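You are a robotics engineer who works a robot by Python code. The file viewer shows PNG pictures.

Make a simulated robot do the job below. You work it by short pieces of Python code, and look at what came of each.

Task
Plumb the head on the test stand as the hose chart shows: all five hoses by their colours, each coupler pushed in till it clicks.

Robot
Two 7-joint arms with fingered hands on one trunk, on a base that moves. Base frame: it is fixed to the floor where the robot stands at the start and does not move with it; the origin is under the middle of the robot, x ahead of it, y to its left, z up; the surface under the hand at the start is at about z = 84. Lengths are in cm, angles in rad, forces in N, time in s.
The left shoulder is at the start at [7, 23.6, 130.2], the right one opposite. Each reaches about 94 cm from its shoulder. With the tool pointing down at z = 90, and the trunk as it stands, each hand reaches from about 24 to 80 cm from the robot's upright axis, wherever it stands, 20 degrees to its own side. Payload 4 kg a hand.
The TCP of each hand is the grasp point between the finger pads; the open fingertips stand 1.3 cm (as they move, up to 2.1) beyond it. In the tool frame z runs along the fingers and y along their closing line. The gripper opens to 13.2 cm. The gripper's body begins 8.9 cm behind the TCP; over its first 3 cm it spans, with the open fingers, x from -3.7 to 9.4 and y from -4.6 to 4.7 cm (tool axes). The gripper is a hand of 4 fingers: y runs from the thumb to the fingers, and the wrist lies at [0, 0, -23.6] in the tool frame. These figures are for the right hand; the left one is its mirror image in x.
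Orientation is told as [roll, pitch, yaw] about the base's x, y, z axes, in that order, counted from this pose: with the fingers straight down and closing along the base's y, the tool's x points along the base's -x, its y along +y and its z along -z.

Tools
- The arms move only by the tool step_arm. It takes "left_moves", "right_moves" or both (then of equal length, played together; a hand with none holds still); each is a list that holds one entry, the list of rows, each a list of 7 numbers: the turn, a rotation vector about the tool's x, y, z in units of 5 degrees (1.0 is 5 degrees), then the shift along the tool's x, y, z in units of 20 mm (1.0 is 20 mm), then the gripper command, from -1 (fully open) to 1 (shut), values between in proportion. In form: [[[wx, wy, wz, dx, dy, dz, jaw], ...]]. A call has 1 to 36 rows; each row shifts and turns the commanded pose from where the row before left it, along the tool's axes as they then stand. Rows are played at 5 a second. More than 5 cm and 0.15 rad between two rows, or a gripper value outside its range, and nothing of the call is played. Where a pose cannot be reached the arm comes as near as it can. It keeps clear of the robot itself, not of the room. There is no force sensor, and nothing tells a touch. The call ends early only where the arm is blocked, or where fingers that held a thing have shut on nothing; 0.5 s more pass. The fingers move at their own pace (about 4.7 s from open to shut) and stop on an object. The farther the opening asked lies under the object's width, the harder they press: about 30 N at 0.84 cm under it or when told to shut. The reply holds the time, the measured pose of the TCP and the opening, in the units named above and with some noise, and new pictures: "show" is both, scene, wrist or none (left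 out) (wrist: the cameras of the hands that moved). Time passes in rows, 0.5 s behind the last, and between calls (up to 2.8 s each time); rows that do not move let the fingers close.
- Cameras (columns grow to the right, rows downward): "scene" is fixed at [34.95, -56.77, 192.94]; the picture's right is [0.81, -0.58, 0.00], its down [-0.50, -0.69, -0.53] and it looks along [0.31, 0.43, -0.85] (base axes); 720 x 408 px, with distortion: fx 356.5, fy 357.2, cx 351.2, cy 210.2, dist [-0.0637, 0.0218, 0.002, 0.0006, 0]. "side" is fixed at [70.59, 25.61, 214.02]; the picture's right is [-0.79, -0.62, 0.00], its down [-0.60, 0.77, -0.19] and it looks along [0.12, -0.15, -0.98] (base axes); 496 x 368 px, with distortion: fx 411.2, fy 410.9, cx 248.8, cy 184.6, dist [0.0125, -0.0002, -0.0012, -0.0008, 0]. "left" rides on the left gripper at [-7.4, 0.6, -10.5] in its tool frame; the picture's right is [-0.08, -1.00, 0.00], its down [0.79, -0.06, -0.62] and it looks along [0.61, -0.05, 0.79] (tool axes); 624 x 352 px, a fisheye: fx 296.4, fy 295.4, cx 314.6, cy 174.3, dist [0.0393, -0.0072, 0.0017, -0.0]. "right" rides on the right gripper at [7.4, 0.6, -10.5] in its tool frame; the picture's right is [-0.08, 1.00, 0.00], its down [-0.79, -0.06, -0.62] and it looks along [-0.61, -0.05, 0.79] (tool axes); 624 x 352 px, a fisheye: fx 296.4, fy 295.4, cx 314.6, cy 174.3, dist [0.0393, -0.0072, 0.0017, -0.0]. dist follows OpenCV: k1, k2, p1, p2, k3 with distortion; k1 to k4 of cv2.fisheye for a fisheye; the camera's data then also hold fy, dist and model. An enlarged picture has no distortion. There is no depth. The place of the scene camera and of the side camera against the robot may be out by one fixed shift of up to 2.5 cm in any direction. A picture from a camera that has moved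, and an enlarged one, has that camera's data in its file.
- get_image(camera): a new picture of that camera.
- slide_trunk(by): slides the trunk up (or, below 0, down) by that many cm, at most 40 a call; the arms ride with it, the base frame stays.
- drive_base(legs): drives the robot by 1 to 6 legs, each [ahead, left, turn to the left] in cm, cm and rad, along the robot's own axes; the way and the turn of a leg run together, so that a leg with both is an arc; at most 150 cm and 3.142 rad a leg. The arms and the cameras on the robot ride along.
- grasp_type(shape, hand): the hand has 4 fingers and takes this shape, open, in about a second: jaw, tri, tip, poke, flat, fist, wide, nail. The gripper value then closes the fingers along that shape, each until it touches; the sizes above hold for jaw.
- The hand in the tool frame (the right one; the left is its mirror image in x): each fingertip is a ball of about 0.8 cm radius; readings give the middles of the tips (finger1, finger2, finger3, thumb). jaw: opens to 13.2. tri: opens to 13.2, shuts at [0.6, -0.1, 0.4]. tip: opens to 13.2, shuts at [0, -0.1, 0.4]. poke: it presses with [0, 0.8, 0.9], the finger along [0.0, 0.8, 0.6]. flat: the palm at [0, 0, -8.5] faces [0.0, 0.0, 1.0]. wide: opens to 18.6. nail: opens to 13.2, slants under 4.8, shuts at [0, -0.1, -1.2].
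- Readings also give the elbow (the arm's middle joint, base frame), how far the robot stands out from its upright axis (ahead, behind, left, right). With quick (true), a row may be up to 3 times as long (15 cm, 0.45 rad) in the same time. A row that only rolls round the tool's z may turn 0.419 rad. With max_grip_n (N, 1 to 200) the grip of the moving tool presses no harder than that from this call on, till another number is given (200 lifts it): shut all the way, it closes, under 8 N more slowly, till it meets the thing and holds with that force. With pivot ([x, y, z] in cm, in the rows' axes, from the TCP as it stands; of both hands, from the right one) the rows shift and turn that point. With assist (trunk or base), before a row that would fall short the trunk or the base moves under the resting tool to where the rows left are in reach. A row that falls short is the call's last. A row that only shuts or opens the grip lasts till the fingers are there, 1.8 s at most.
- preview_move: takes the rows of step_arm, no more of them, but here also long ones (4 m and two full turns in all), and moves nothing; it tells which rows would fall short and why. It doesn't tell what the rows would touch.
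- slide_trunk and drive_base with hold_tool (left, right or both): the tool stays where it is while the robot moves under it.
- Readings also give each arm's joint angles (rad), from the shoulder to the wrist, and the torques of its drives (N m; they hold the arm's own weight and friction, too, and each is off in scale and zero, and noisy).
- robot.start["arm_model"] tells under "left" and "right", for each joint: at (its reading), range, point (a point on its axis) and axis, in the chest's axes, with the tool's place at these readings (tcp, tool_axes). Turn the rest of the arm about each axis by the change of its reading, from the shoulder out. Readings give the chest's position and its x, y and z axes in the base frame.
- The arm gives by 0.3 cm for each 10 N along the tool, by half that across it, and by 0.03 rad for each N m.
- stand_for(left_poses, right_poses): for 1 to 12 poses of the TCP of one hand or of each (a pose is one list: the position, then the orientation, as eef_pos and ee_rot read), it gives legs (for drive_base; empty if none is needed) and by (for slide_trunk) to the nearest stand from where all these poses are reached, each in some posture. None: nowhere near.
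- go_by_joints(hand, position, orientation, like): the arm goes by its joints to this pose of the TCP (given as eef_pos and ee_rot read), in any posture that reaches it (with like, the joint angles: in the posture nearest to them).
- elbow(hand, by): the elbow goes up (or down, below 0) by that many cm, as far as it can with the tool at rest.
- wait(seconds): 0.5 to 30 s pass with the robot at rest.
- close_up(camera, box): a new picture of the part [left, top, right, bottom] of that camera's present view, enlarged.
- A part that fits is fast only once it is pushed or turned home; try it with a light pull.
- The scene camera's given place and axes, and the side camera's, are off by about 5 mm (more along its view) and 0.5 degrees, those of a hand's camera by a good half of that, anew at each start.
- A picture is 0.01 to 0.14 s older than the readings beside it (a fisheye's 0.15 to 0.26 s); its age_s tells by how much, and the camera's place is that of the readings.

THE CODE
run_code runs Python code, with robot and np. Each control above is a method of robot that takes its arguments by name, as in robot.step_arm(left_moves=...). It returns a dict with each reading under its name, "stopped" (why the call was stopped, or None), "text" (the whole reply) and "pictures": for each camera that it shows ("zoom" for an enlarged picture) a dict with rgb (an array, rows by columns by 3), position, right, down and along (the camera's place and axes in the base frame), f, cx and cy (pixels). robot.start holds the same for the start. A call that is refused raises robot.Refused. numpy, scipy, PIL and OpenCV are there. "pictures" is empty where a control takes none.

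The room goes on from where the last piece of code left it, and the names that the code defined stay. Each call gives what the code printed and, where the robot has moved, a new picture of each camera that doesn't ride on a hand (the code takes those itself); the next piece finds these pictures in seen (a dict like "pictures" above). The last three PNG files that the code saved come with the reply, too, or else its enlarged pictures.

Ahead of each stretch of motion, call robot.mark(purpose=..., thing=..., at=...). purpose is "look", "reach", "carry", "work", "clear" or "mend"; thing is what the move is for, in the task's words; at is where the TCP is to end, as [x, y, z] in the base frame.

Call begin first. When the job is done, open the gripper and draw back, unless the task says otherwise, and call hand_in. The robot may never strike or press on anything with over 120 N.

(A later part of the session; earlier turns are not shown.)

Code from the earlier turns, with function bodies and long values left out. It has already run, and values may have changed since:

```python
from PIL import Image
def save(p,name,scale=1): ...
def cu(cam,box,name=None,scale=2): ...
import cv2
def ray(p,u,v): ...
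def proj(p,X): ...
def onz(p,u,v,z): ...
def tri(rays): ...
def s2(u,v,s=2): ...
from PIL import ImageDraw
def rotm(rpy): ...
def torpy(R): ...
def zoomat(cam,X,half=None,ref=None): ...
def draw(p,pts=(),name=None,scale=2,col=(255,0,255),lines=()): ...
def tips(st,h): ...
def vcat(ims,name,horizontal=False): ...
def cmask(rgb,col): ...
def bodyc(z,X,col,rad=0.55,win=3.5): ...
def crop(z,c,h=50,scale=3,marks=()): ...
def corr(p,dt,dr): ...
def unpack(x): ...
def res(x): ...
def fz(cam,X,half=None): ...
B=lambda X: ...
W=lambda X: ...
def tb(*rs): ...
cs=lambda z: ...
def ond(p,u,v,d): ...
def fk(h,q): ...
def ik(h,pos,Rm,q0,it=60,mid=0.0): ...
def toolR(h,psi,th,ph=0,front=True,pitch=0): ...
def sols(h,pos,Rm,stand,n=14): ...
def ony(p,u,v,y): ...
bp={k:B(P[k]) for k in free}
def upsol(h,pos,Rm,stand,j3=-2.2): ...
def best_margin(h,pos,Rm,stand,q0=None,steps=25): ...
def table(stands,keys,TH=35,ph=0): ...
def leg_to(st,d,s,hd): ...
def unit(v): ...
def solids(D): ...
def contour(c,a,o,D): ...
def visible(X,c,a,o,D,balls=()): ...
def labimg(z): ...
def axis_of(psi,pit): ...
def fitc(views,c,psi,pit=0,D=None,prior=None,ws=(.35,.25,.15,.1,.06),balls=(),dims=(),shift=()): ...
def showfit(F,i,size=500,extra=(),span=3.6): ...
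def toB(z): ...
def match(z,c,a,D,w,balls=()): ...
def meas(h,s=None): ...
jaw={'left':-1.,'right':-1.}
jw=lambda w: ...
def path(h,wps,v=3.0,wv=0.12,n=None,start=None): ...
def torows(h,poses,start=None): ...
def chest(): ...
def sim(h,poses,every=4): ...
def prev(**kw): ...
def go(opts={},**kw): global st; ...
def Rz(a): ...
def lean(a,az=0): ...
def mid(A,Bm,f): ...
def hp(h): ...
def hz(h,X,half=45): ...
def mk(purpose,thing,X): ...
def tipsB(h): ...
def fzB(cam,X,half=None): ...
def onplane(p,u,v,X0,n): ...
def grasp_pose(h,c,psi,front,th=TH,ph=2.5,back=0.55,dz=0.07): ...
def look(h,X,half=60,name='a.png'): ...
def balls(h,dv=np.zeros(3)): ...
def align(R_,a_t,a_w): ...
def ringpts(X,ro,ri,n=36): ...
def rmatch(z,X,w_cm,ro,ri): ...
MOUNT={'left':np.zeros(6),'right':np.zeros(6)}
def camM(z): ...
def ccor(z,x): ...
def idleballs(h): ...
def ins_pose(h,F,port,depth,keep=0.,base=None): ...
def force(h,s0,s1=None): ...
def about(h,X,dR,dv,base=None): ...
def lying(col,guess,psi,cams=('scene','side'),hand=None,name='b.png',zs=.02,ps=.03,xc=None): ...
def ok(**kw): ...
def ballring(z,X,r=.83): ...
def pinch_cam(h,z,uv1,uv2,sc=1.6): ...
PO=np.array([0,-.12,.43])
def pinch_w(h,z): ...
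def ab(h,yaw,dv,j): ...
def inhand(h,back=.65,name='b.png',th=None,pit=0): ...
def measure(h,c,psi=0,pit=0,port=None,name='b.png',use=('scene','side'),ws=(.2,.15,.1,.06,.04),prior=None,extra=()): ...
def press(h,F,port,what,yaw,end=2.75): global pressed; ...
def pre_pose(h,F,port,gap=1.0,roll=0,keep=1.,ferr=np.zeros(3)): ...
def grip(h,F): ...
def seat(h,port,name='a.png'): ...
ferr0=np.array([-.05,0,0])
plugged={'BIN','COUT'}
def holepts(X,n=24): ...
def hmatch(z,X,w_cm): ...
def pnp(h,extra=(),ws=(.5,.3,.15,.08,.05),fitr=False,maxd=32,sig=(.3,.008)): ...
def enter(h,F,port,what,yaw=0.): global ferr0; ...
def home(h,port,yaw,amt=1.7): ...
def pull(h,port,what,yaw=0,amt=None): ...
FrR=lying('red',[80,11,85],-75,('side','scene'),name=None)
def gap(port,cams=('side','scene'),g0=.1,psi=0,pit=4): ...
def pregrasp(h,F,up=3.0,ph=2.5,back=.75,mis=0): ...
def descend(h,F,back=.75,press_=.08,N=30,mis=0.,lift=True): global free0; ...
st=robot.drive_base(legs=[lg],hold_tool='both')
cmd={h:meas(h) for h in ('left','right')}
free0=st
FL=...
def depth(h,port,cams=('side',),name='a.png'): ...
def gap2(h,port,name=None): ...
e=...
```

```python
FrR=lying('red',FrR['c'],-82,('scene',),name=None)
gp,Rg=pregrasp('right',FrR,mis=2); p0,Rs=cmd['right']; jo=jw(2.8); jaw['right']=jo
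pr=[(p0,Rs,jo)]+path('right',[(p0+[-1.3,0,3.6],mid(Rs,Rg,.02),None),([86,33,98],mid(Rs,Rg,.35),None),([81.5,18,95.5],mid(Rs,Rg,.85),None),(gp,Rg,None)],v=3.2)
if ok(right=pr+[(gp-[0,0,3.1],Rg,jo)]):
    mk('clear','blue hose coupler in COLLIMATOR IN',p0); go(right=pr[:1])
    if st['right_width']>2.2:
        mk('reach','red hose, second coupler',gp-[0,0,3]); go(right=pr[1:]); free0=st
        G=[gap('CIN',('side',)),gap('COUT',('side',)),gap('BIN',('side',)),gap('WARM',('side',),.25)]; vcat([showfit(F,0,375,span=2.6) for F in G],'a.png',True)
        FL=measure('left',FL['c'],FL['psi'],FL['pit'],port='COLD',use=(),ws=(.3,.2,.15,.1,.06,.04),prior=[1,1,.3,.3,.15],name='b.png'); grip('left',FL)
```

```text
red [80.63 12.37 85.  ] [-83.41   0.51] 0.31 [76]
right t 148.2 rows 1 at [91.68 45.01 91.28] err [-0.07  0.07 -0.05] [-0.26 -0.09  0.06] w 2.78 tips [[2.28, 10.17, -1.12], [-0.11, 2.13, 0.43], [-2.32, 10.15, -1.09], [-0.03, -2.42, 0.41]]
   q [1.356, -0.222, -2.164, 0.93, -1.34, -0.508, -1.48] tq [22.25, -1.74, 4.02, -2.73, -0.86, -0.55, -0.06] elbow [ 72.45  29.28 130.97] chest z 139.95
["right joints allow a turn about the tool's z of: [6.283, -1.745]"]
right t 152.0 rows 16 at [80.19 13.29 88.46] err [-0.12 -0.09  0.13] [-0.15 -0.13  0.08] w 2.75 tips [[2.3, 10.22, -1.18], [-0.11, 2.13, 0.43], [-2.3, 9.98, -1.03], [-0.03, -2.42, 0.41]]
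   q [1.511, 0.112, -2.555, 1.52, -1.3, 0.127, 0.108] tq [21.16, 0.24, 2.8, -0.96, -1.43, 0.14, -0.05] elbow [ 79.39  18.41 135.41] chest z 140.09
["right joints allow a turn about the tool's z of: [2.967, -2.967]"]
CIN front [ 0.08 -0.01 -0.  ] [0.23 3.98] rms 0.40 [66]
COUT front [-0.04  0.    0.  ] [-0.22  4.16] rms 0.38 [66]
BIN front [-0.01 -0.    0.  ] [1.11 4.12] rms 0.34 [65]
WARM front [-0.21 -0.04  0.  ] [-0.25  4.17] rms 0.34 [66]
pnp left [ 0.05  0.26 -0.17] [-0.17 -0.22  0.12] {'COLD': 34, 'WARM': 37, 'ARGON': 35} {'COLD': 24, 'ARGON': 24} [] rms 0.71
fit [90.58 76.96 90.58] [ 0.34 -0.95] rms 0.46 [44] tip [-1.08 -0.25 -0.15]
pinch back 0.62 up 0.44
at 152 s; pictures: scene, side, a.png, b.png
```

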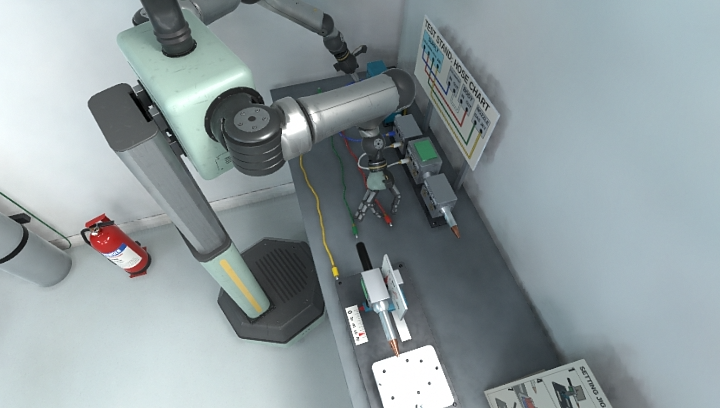

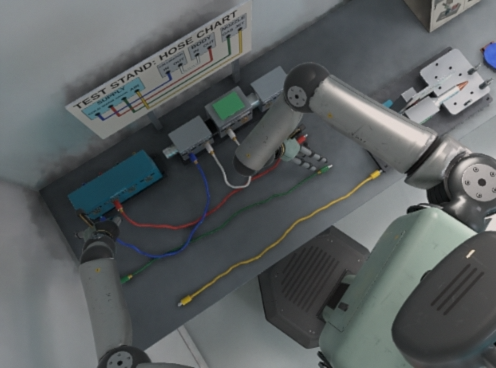

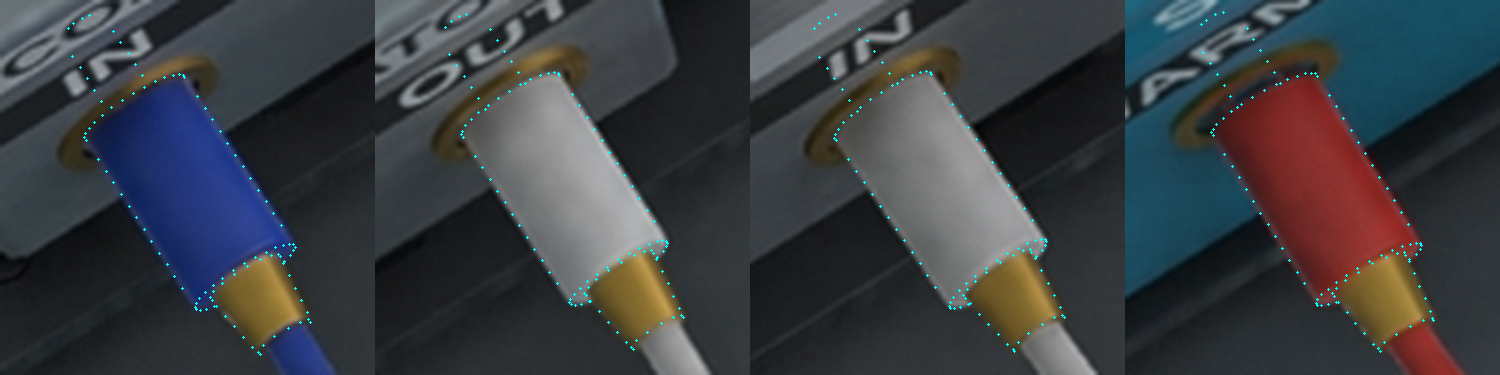

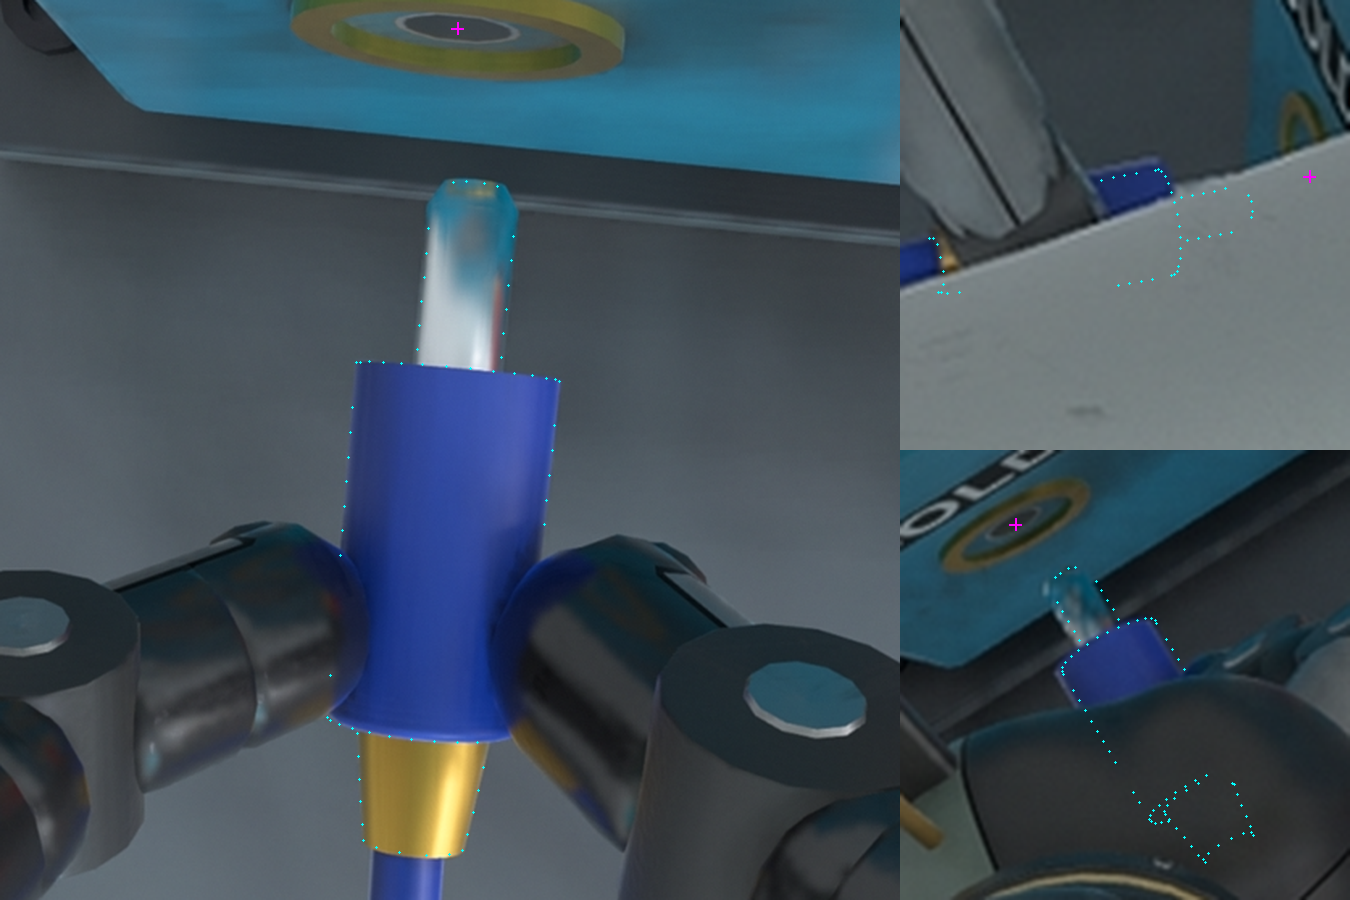

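```python
FL=measure('left',FL['c'],FL['psi'],FL['pit'],port='COLD',use=(),ws=(.3,.2,.15,.1,.06,.04),prior=[1,1,.3,.3,.15],name='b.png'); grip('left',FL)
def ortho(z,X,k=110,dr=(-4.6,.9),sr=(-1.6,1.6),dz=0.):
    dd=np.arange(dr[1],dr[0],-1/k); ss=np.arange(sr[1],sr[0],-1/k); S,D=np.meshgrid(ss,dd)
    uv=proj(z,np.c_[D.ravel(),S.ravel(),0*S.ravel()+dz]+X).astype(np.float32)
    return cv2.remap(np.asarray(z['rgb']).astype(np.uint8),uv[:,0].reshape(S.shape),uv[:,1].reshape(S.shape),cv2.INTER_CUBIC)
def strips(ks,name='a.png',cam='side',n=4):
    ims=[]
    for k in ks:
        im=np.mean([ortho(fzB(cam,bp[k]-[1.5,0,0]),bp[k]).astype(float) for i in range(n)],0)
        L=cv2.cvtColor((im/255).astype(np.float32),cv2.COLOR_RGB2Lab); im=Image.fromarray(np.clip(im*1.5,0,255).astype(np.uint8)); d=ImageDraw.Draw(im)
        for t in (0,-2.8,-3.8): y=(.9-t)*110; d.line([0,y,40,y],fill=(255,0,255)); d.line([im.width-40,y,im.width,y],fill=(255,0,255))
        d.text((5,5),k); ims.append(im)
    return vcat(ims,name,True)
strips(['CIN','COUT','BIN','WARM'])
```

```text
pnp left [ 0.05  0.27 -0.16] [-0.17 -0.22  0.13] {'COLD': 34, 'WARM': 38, 'ARGON': 35} {'COLD': 24, 'ARGON': 24} [] rms 0.71
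fit [90.59 76.96 90.59] [0.4  0.05] rms 0.50 [44] tip [-1.07 -0.25 -0.09]
pinch back 0.62 up 0.44
at 152 s; pictures: b.png, a.png
```

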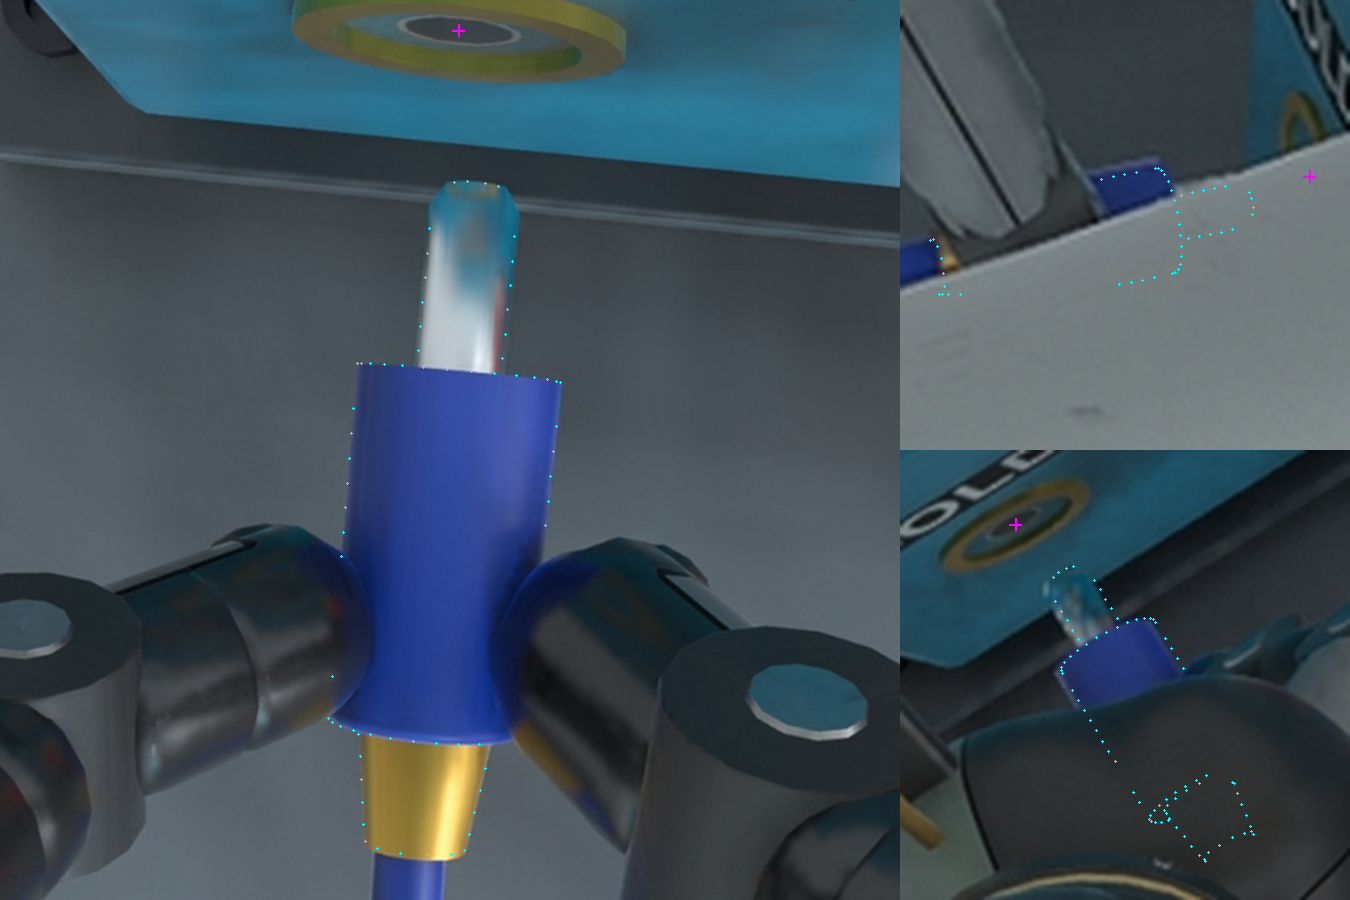

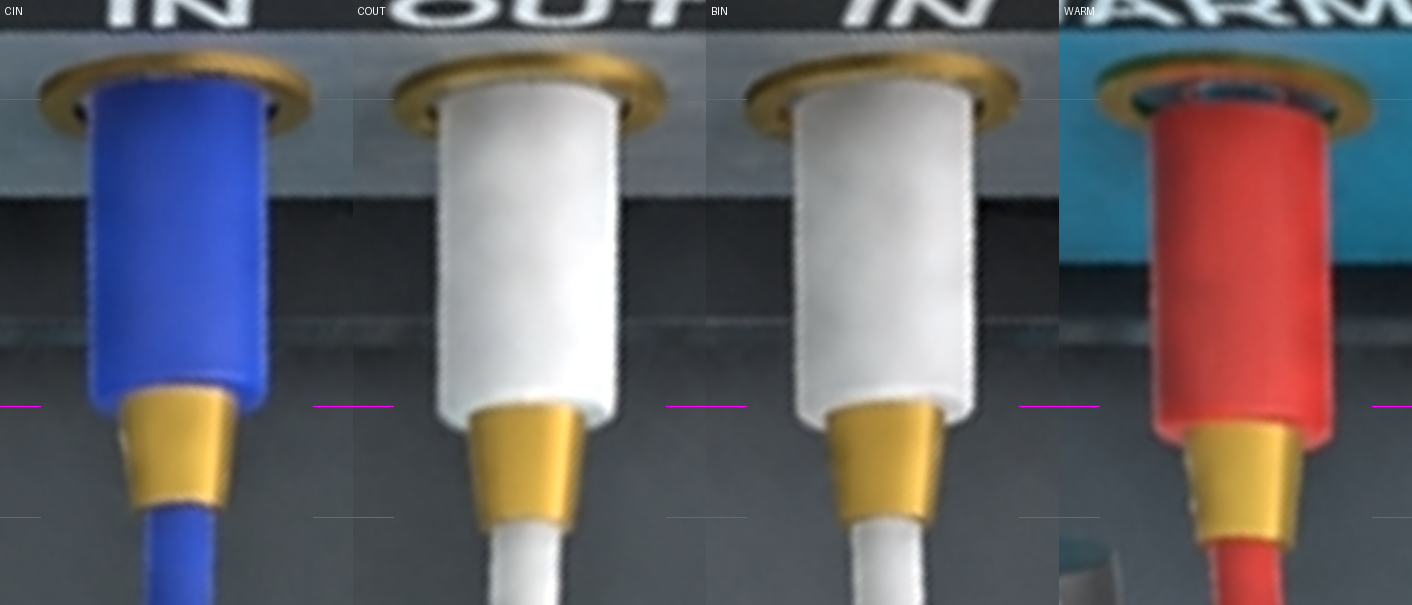

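```python
G=[gap(k,('side','scene'),g0,0,p_) for k,g0,p_ in (('CIN',-.05,2),('COUT',.05,4),('BIN',.05,4))]
vcat([vcat([showfit(F,i,450,span=2.8) for F in G],None,True) for i in (0,1)],'a.png')
```

```text
CIN front [ 0.02 -0.02  0.02] [-0.33  1.71] rms 0.43 [71, 71]
COUT front [-0.08 -0.01  0.06] [-1.04  3.64] rms 0.40 [66, 71]
BIN front [-0.05 -0.02  0.08] [0.13 3.52] rms 0.39 [64, 72]
at 152 s; pictures: a.png
```

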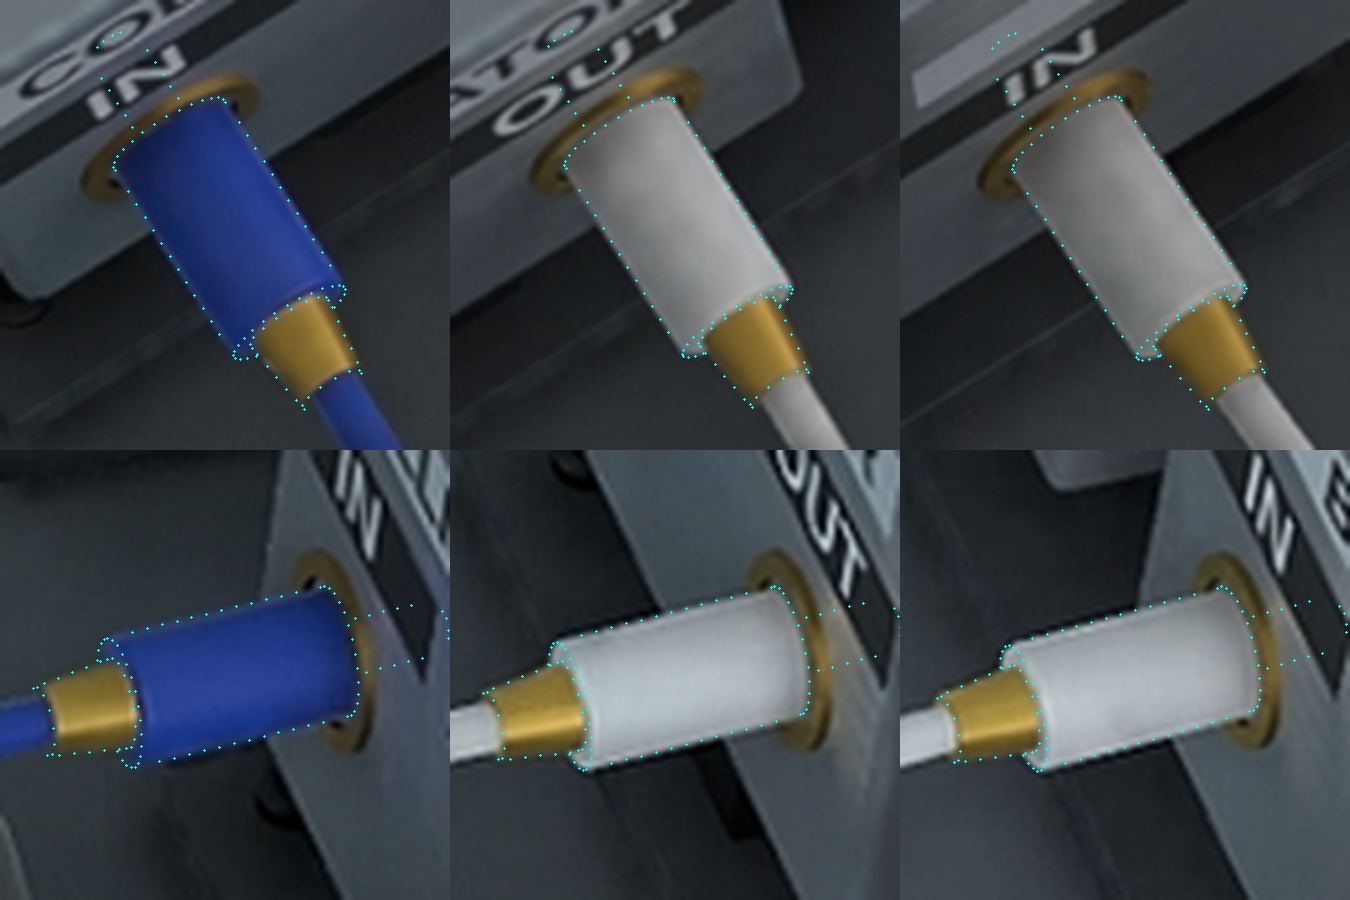

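```python
Fq=dict(FL); Fq['c']=FL['c']+[-.04,.04,.14]
vcat([showfit(Fq,i,450,[bp['COLD']]) for i in (1,2)],'c.png',True)
free0=st
if enter('left',Fq,'COLD','blue hose coupler into COLD',0.):
    plugged.add('COLD'); vs=home('left','COLD',0,1.9); gap2('left','COLD','b.png')
else: vs=seat('left','COLD')
```

```text
left t 153.6 rows 6 at [91.46 77.66 91.25] err [-0.3   0.08 -0.14] [-0.22  0.16 -0.08] w 0.95 tips [[-2.33, 7.82, 0.45], [0.01, 1.01, 0.45], [2.34, 7.81, 0.42], [0.05, -1.52, 0.36]]
   q [1.484, 0.435, -2.239, 1.009, -0.496, 0.079, -2.744] tq [24.71, -1.28, 8.6, -3.46, 2.21, -0.89, -0.19] elbow [ 53.77  74.83 135.56] chest z 140.16
["left joints allow a turn about the tool's z of: [0.524, -6.283]"]
F [ 4.97  0.13 -0.67] lag [-0.3  -0.02 -0.03]
left t 154.7 rows 4 at [92.42 77.61 91.26] err [-1.24  0.02 -0.13] [-0.33  0.68  0.11] w 1.05 tips [[-2.33, 7.82, 0.45], [0.06, 0.98, 0.41], [2.31, 7.83, 0.29], [-0.01, -1.38, 0.27]]
   q [1.461, 0.375, -2.241, 0.899, -0.51, 0.141, -2.749] tq [30.03, -3.96, 11.59, -7.06, 5.7, -2.41, -0.17] elbow [ 55.    73.19 134.5 ] chest z 140.22
["left joints allow a turn about the tool's z of: [0.524, -6.283]"]
F [20.81  2.89 -3.92]
[[94.54 85.45 92.14]
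 [92.51 78.6  90.9 ]
 [90.27 85.43 90.31]
 [92.57 76.24 90.97]]
gap hand -0.042 side -0.004 [42] [14]
at 155 s; pictures: scene, side, c.png, a.png, b.png
```

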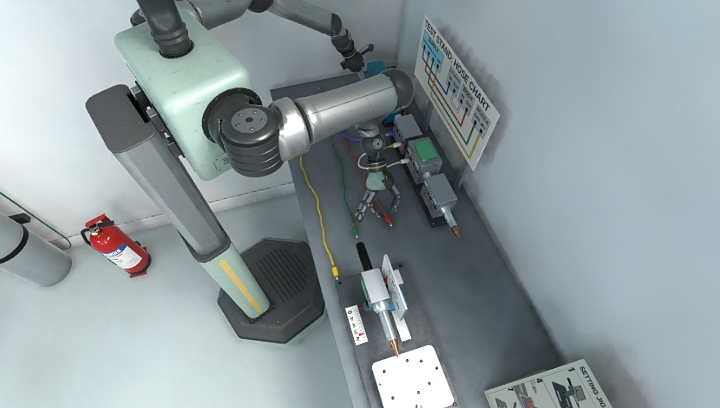

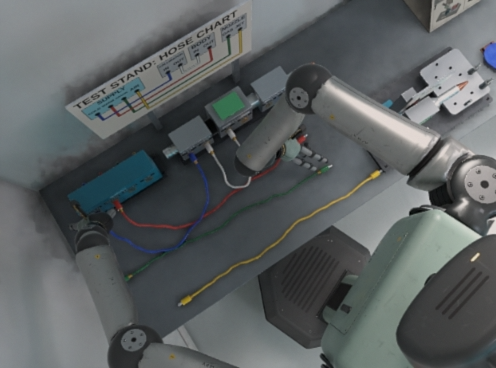

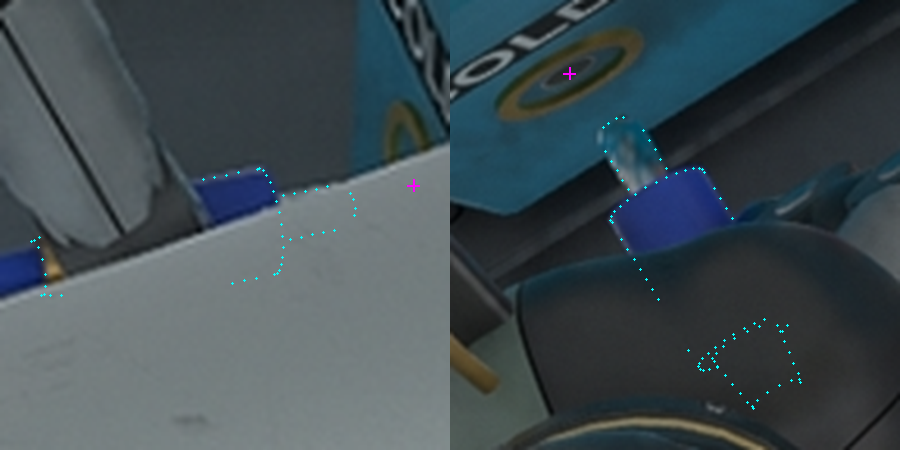

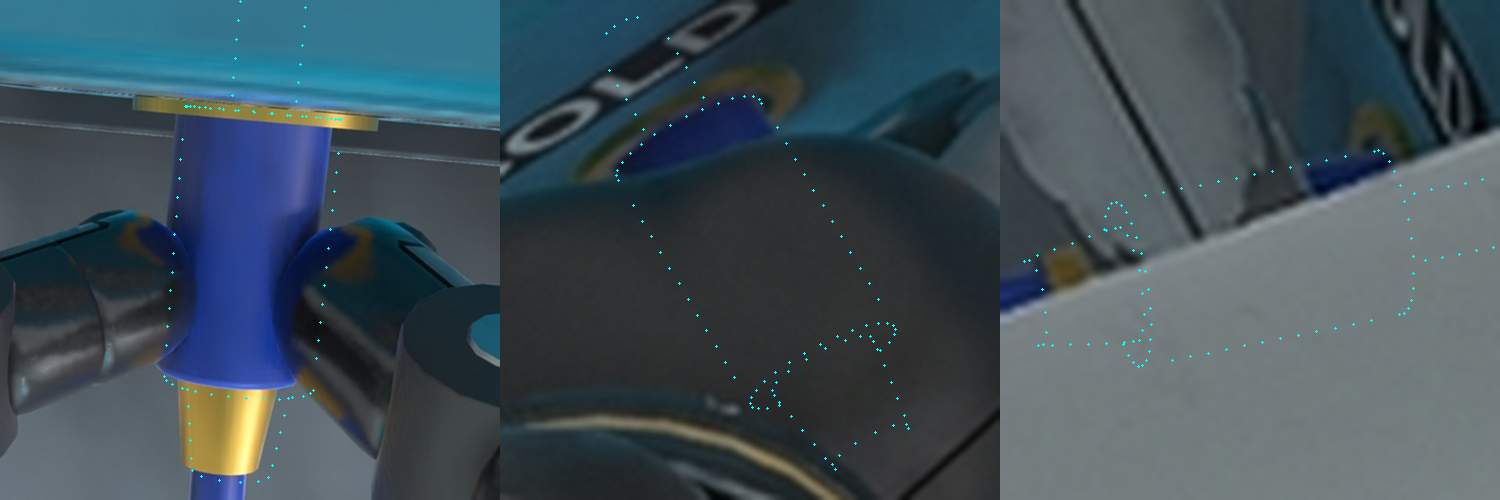

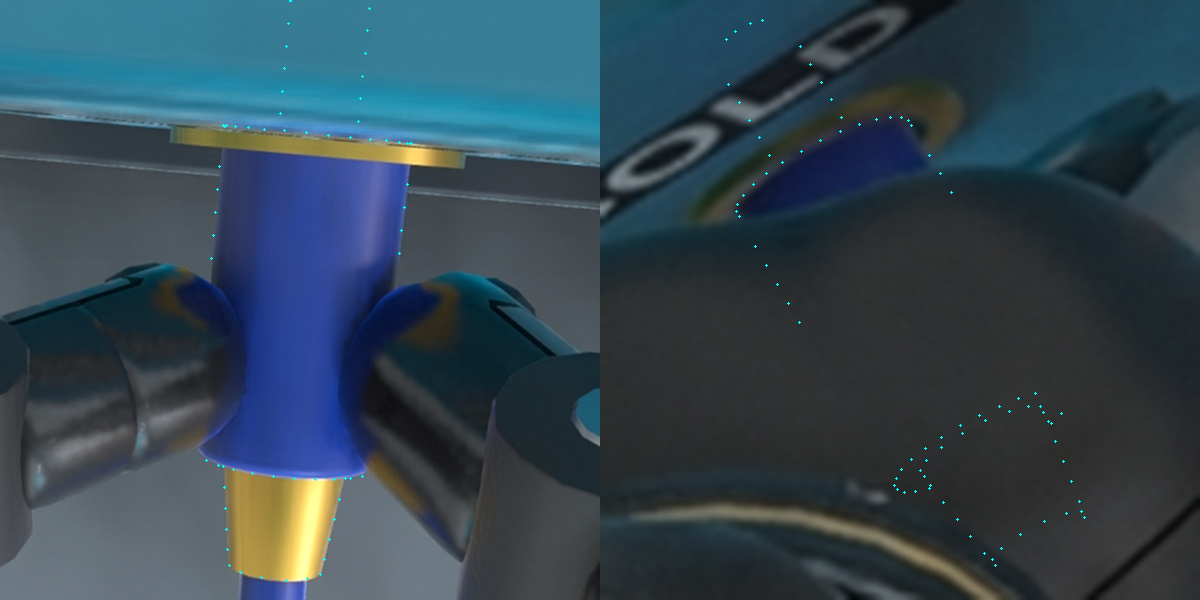

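```python
def lpull(h,port,what,yaw=0):
    e=(meas(h)[0]-cmd[h][0])[0]-ferr0[0]; pa=meas(h)[0]
    pull(h,port,what,yaw,amt=-e+.55); lag=(meas(h)[0]-cmd[h][0]-ferr0)[0]; print('lag',lag)
    return lag>.15 and force(h,free0)[0]<-1.5 and not st['stopped']
held=lpull('left','COLD','blue hose coupler in COLD'); gap2('left','COLD','b.png')
p0,Rs=cmd['left']; jo=jw(2.8); TH=45
Rg=toolR('left',2,TH,16,True); gp=bp['WARM']+[-2.3,0,-.08]-Rg@(PO+[0,-.2,0])
if held:
    jaw['left']=jo
    pl=[(p0,Rs,jo)]+path('left',[(p0+[-.4,-.5,3.0],mid(Rs,Rg,.2),None),(gp+[-.5,2,3.8],mid(Rs,Rg,.8),None),(gp+[-.3,-.5,2.2],Rg,None)],v=2.)
    if ok(left=pl+[(gp,Rg,jo),(gp+[2.5,0,0],Rg,jo)]):
        mk('clear','blue hose coupler in COLD',p0); go(left=pl[:1])
        if st['left_width']>2.2:
            mk('mend','red hose coupler in WARM',gp); go(left=pl[1:])
            Fr=measure('left',bp['WARM']-[1.65,0,.05],0,.07,'WARM',use=(),prior=[1,1,.05,.2,.03],name='a.png'); print(pinch_w('left',Fr['views'][0])-Fr['c']); draw(hp('left'),[],'c.png')
```

```text
left t 155.8 rows 3 at [92.25 77.49 91.22] err [ 0.38 -0.1  -0.17] [-0.12 -0.24  0.15] w 0.98 tips [[-2.24, 7.58, 0.39], [0.1, 0.99, 0.49], [2.32, 7.6, 0.38], [0.0, -1.44, 0.38]]
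   q [1.478, 0.422, -2.236, 0.984, -0.49, 0.086, -2.744] tq [21.31, 1.47, 6.21, -2.23, -0.09, 0.05, -0.21] elbow [ 54.2   74.55 135.1 ] chest z 140.08
["left joints allow a turn about the tool's z of: [0.524, -6.283]"]
F [-5.37 -0.59  1.73] moved [-0.17 -0.12 -0.04]
lag 0.38032413185820246
gap hand -0.055 side -0.006 [41] [16]
left t 157.5 rows 1 at [92.05 77.61 91.18] err [ 0.18  0.02 -0.21] [-0.17 -0.12  0.12] w 2.97 tips [[-2.3, 9.98, -0.83], [-0.04, 2.18, 0.55], [2.31, 10.11, -1.09], [0.02, -2.31, 0.46]]
   q [1.48, 0.426, -2.238, 0.991, -0.494, 0.084, -2.744] tq [22.85, 0.16, 7.64, -2.99, 1.04, -0.42, -0.21] elbow [ 53.73  74.54 135.3 ] chest z 140.08
["left joints allow a turn about the tool's z of: [0.524, -6.283]"]
left t 159.9 rows 7 at [91.45 71.15 93.14] err [-0.11  0.19 -0.04] [-0.07 -0.08 -0.  ] w 2.97 tips [[-2.3, 9.98, -0.83], [-0.04, 2.18, 0.55], [2.31, 10.11, -1.09], [0.02, -2.31, 0.46]]
   q [1.492, 0.492, -2.307, 1.436, -0.206, -0.592, -2.808] tq [20.46, 0.57, 8.05, -1.51, 1.37, -0.59, -0.14] elbow [ 52.29  76.2  135.52] chest z 140.08
["left joints allow a turn about the tool's z of: [0.349, -6.283]"]
pnp left [ 0.02  0.17 -0.36] [-0.04 -0.15  0.33] {'COLD': 39, 'WARM': 44, 'ARGON': 51, 'AIR': 41} {'ARGON': 24, 'AIR': 24} [] rms 0.64
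fit [92.84 71.24 90.59] [0.19 4.21] rms 0.43 [66] tip [ 1.16 -0.    0.11]
[-0.94 -0.35  2.35]
at 160 s; pictures: scene, side, b.png, a.png, c.png
```

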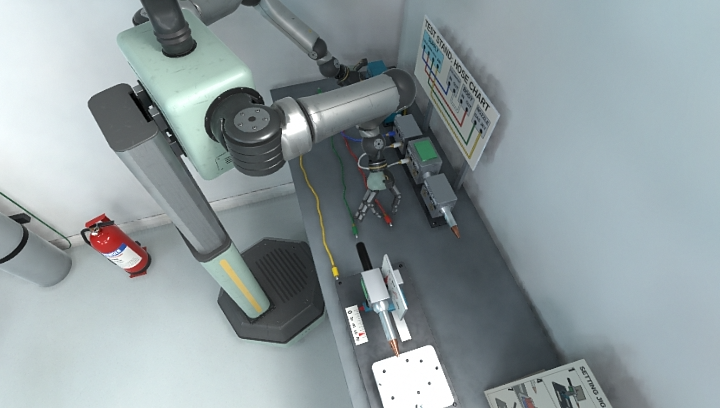

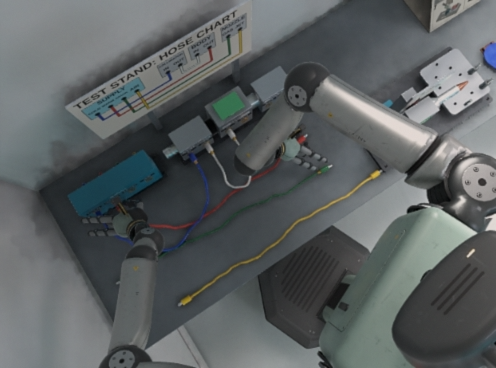

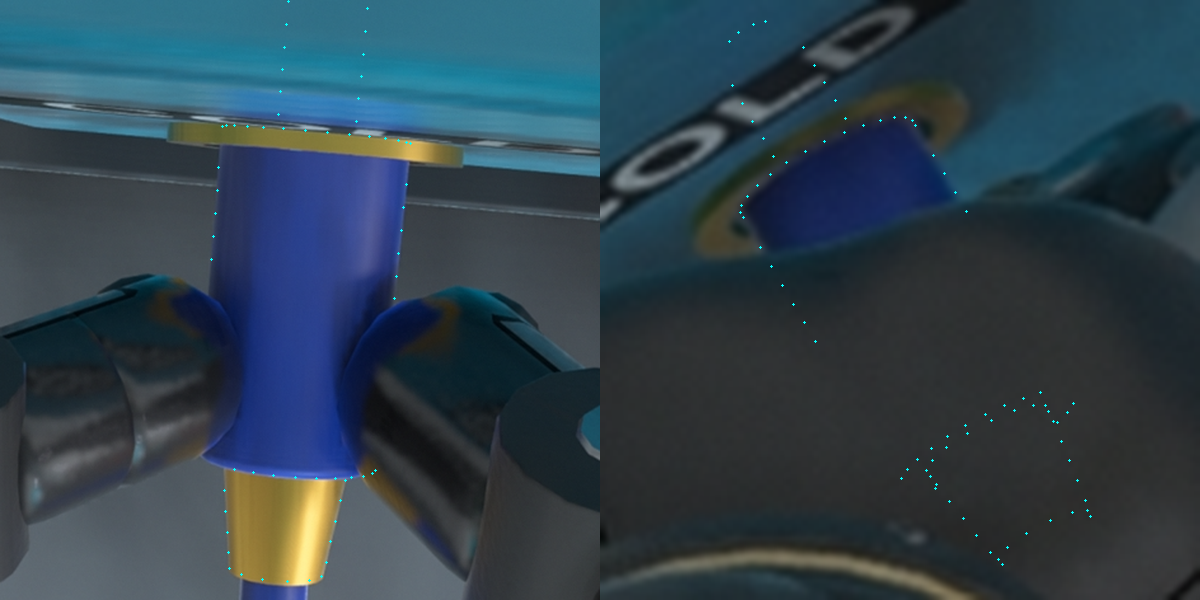

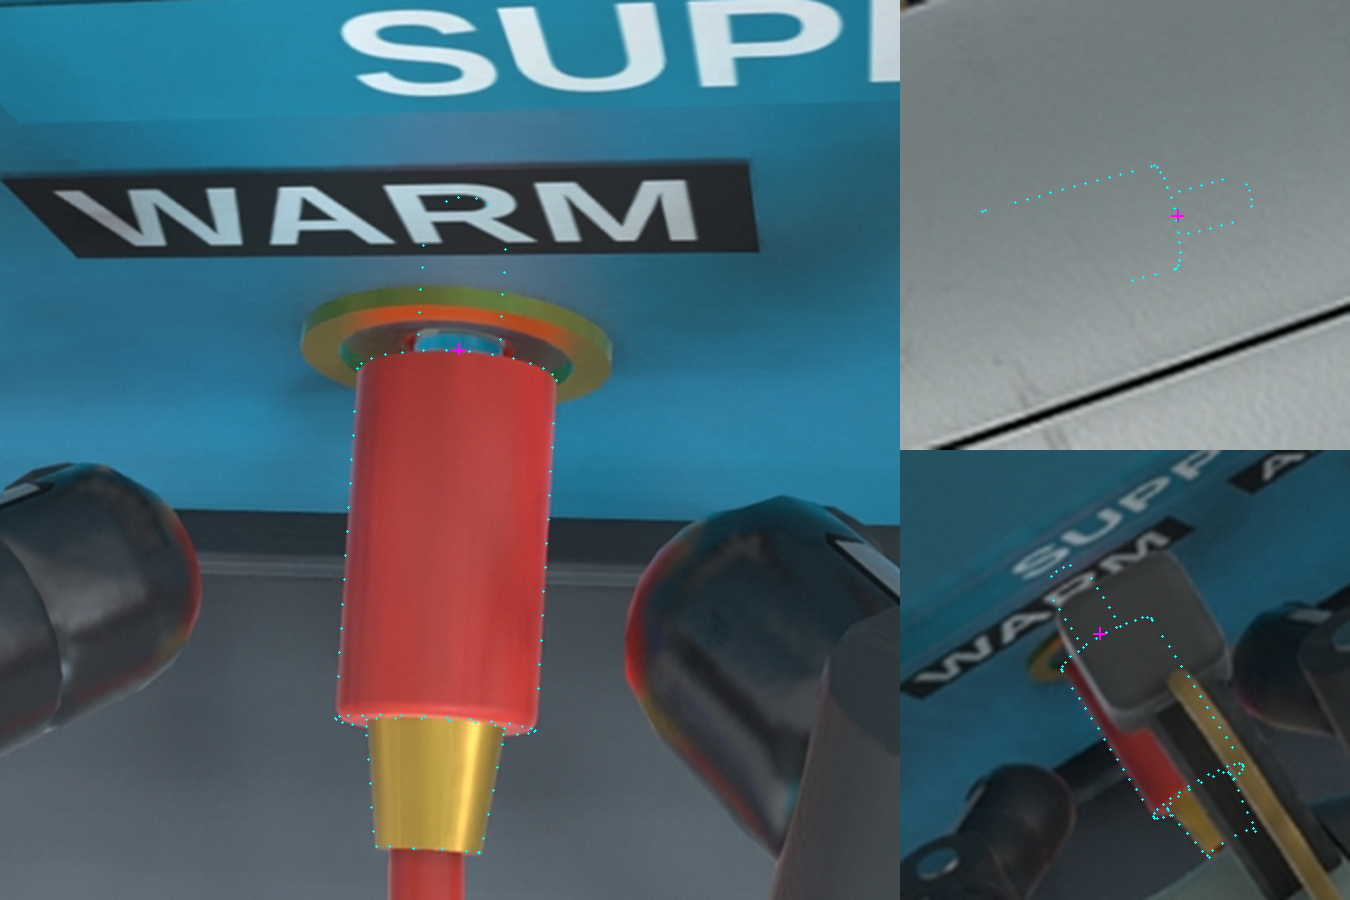

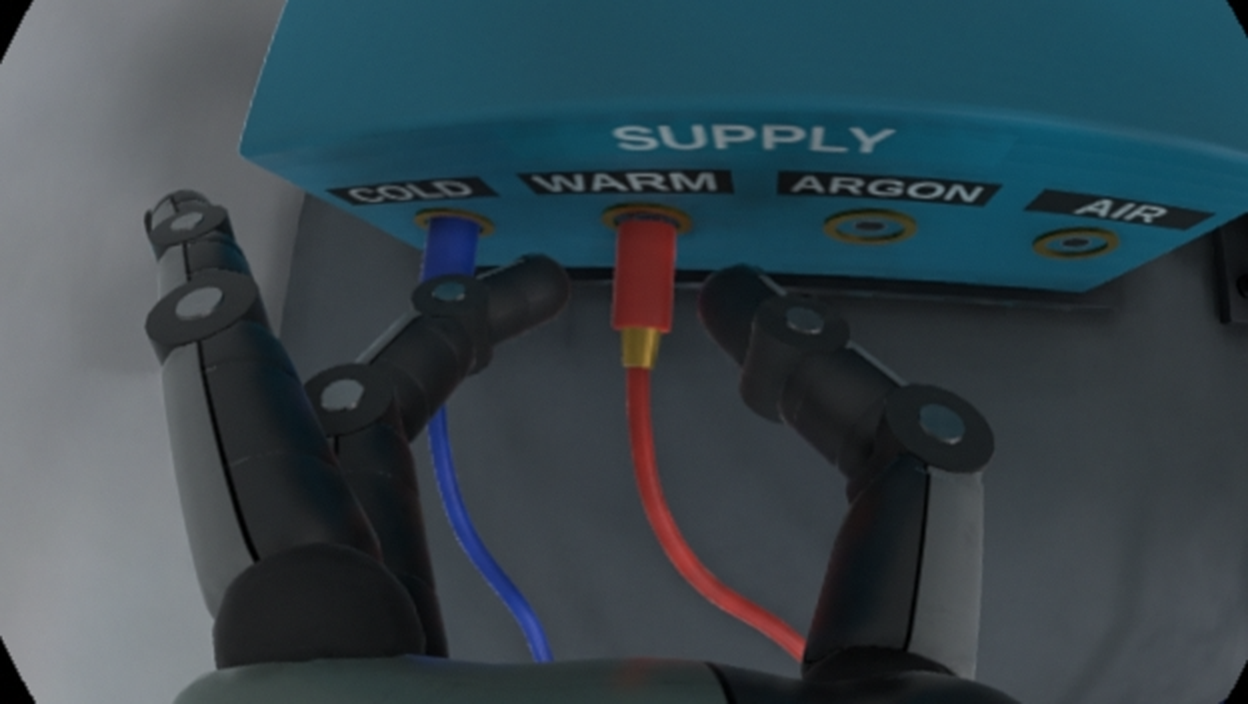

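```python
def repinch(h,F,back=.7):
    global free0,ferr0
    ferr0=meas(h)[0]-cmd[h][0]; free0=st; z=F['views'][0]; R_=cmd[h][1]; j=jaw[h]
    dv=F['c']-back*F['a']+.22*R_[:,1]-pinch_w(h,z); print('correct',dv)
    go(**{h:[ab(h,0,dv*.35,j),ab(h,0,dv*.8,j),ab(h,0,dv,j)]+[ab(h,0,dv,1.)]*2},opts=dict(max_grip_n=30)); print('F',force(h,free0))
def push(h,port,amt,yaw=0,dz=0,fs=(.4,.75,1)):
    go(**{h:[(*about(h,bp[port],Rz(yaw*f),[amt*f,0,dz*f]),1.) for f in fs]}); print('F',force(h,free0))
repinch('left',Fr); gap2('left','WARM','a.png')
if st['left_width']>.7:
    push('left','WARM',1.5,1.,.08); gap2('left','WARM','b.png'); print(tipsB('left'))
```

```text
correct [ 0.24  0.56 -2.34]
left t 162.7 rows 5 at [91.84 71.53 90.82] err [ 0.04  0.01 -0.03] [-0.18  0.01 -0.23] w 1.05 tips [[-2.22, 8.9, -0.15], [0.03, 0.98, 0.5], [2.31, 8.95, -0.17], [0.06, -1.54, 0.26]]
   q [1.44, 0.464, -2.323, 1.358, -0.157, -0.567, -2.822] tq [21.58, 1.25, 7.44, -1.62, 1.06, -1.02, -0.29] elbow [ 52.6   75.27 133.79] chest z 140.08
["left joints allow a turn about the tool's z of: [0.349, -6.109]"]
F [-3.79  0.77  3.56]
pnp left [-0.01  0.18 -0.24] [-0.06 -0.2   0.4 ] {'COLD': 33, 'WARM': 44, 'ARGON': 56, 'AIR': 44} {'ARGON': 24, 'AIR': 24} [] rms 0.73
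gap hand 0.263 side 0.259 [54] [35]
left t 163.6 rows 3 at [92.27 71.52 90.67] err [-1.02  0.05 -0.26] [-0.31  0.62 -0.44] w 1.1 tips [[-2.26, 8.4, 0.21], [0.03, 0.98, 0.5], [2.26, 8.34, 0.18], [0.06, -1.54, 0.26]]
   q [1.431, 0.44, -2.304, 1.318, -0.195, -0.548, -2.803] tq [27.48, -2.72, 12.68, -5.35, 4.12, -1.69, -0.18] elbow [ 53.32  74.56 133.57] chest z 140.19
["left joints allow a turn about the tool's z of: [0.349, -5.934]"]
F [15.95  1.5  -0.69]
pnp left [ 0.03  0.26 -0.24] [-0.07 -0.24  0.44] {'COLD': 33, 'WARM': 38, 'ARGON': 56, 'AIR': 42} {'ARGON': 24, 'AIR': 24} [] rms 0.72
gap hand -0.026 side 0.001 [48] [30]
[[93.72 79.29 94.32]
 [92.56 72.58 90.57]
 [90.43 79.94 91.29]
 [92.47 70.11 90.03]]
at 164 s; pictures: scene, side, a.png, b.png
```

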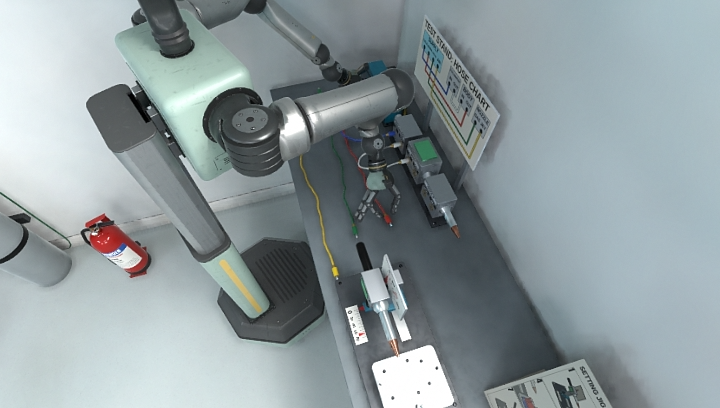

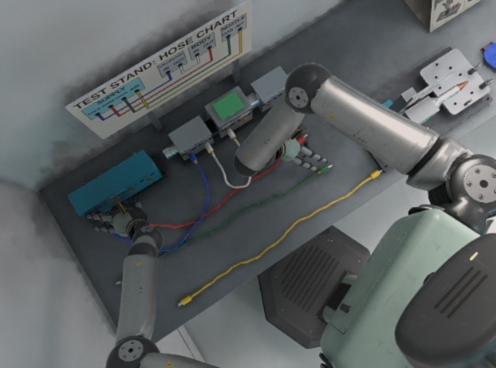

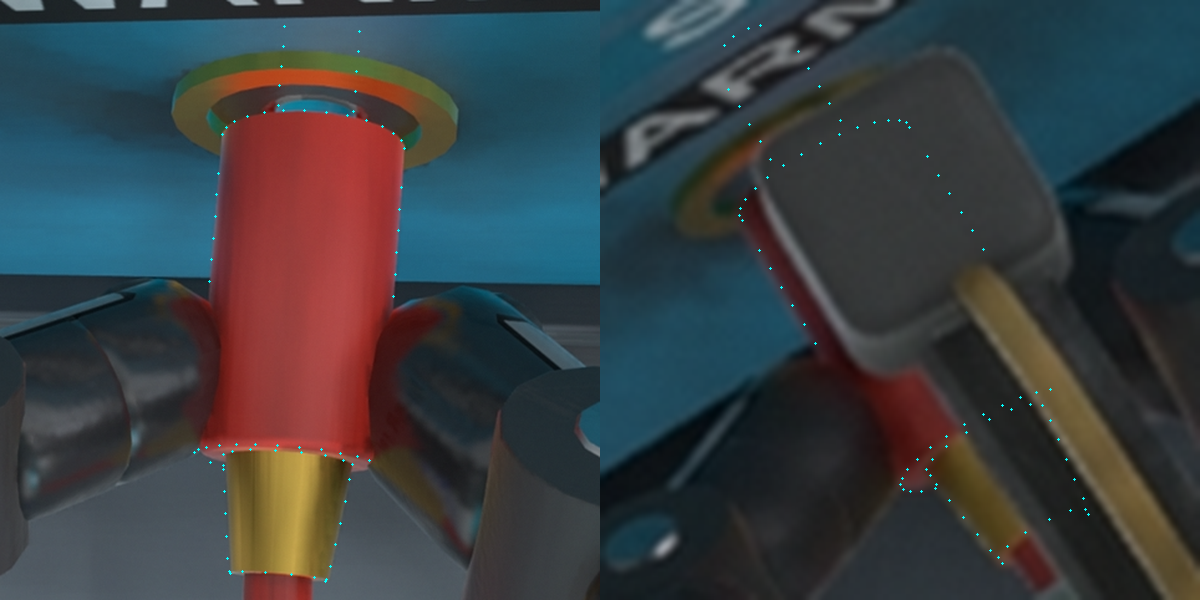

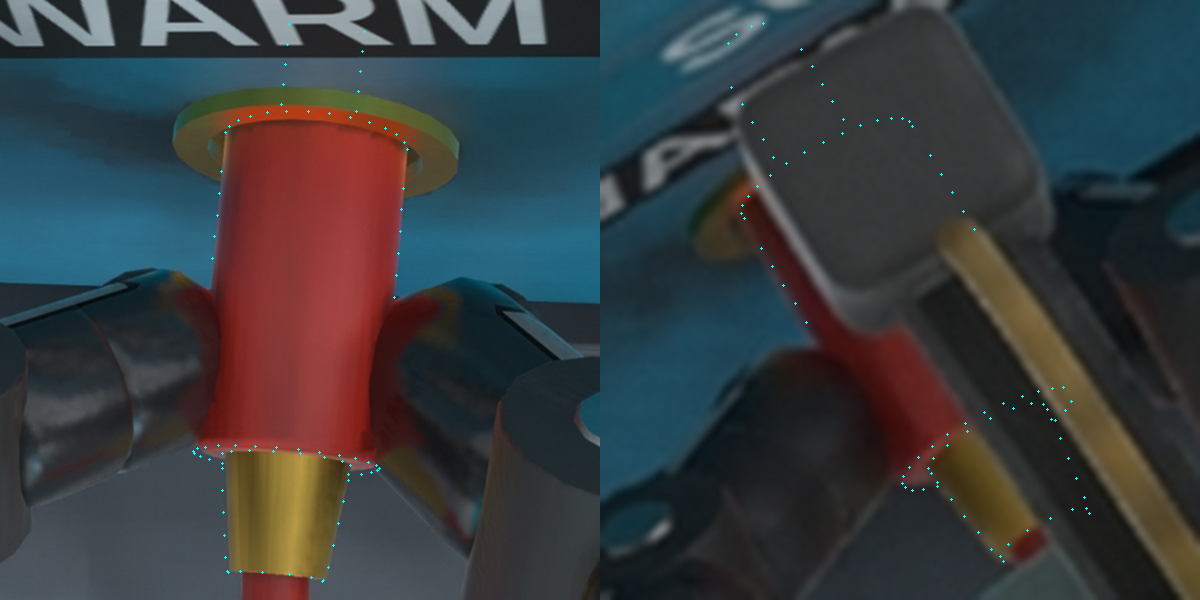

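```python
def rel(h,port,name=None):
    """ferrule's rear end against the ring's front rim, straight in the hand picture"""
    X=bp[port]; x,_=pnp(h,ws=(.4,.3,.15,.08,.05),sig=(.15,.004)); zh=ccor(hz(h,X-[1.5,0,0],70),x)
    A=fitc([zh],X-[1.4,0,0],0,0.02,balls=balls(h),ws=(.2,.15,.1,.06,.04,.03),prior=[1,1,.1,.2,.1]); print('front',A['c']+1.4*A['a']-X,np.degrees([A['psi'],A['pit']]),A['n']); grip(h,A)
    return Image.fromarray(ortho(zh,X,k=160))
i1=rel('left','WARM')
push('left','WARM',1.0,1.,.22,fs=(.5,1)); gap2('left','WARM'); print(tipsB('left')); i2=rel('left','WARM'); vcat([i1,i2],'a.png',True)
```

```text
pnp left [ 0.03  0.25 -0.24] [-0.07 -0.24  0.44] {'COLD': 34, 'WARM': 40, 'ARGON': 55, 'AIR': 43} {'ARGON': 24, 'AIR': 24} [] rms 0.74
front [ 0.07 -0.03  0.28] [-1.37  7.17] [52]
pinch back 0.61 up -0.24
left t 164.3 rows 2 at [92.38 71.5  90.73] err [-1.91  0.05 -0.42] [-0.03  1.2  -0.36] w 1.27 tips [[-2.26, 8.4, 0.21], [0.02, 1.09, 0.43], [2.26, 8.34, 0.18], [0.03, -1.43, 0.3]]
   q [1.422, 0.422, -2.288, 1.292, -0.232, -0.545, -2.782] tq [35.49, -5.06, 17.89, -9.73, 6.85, -2.84, -0.04] elbow [ 53.49  74.48 133.15] chest z 140.08
["left joints allow a turn about the tool's z of: [0.349, -5.934]"]
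F [31.31  3.52 -0.01]
pnp left [-0.11  0.44 -0.24] [-0.11 -0.2   0.59] {'COLD': 33, 'WARM': 36, 'ARGON': 53, 'AIR': 43} {'ARGON': 24, 'AIR': 24} [] rms 0.75
gap hand -0.034 side -0.060 [47] [33]
[[93.71 79.28 94.41]
 [92.59 72.66 90.72]
 [90.38 79.89 91.41]
 [92.64 70.21 90.11]]
pnp left [-0.11  0.44 -0.24] [-0.1  -0.2   0.59] {'COLD': 33, 'WARM': 39, 'ARGON': 53, 'AIR': 43} {'ARGON': 24, 'AIR': 24} [] rms 0.77
front [ 0.05 -0.02  0.16] [-0.68  3.02] [50]
pinch back 0.47 up -0.28
at 164 s; pictures: scene, side, a.png
```

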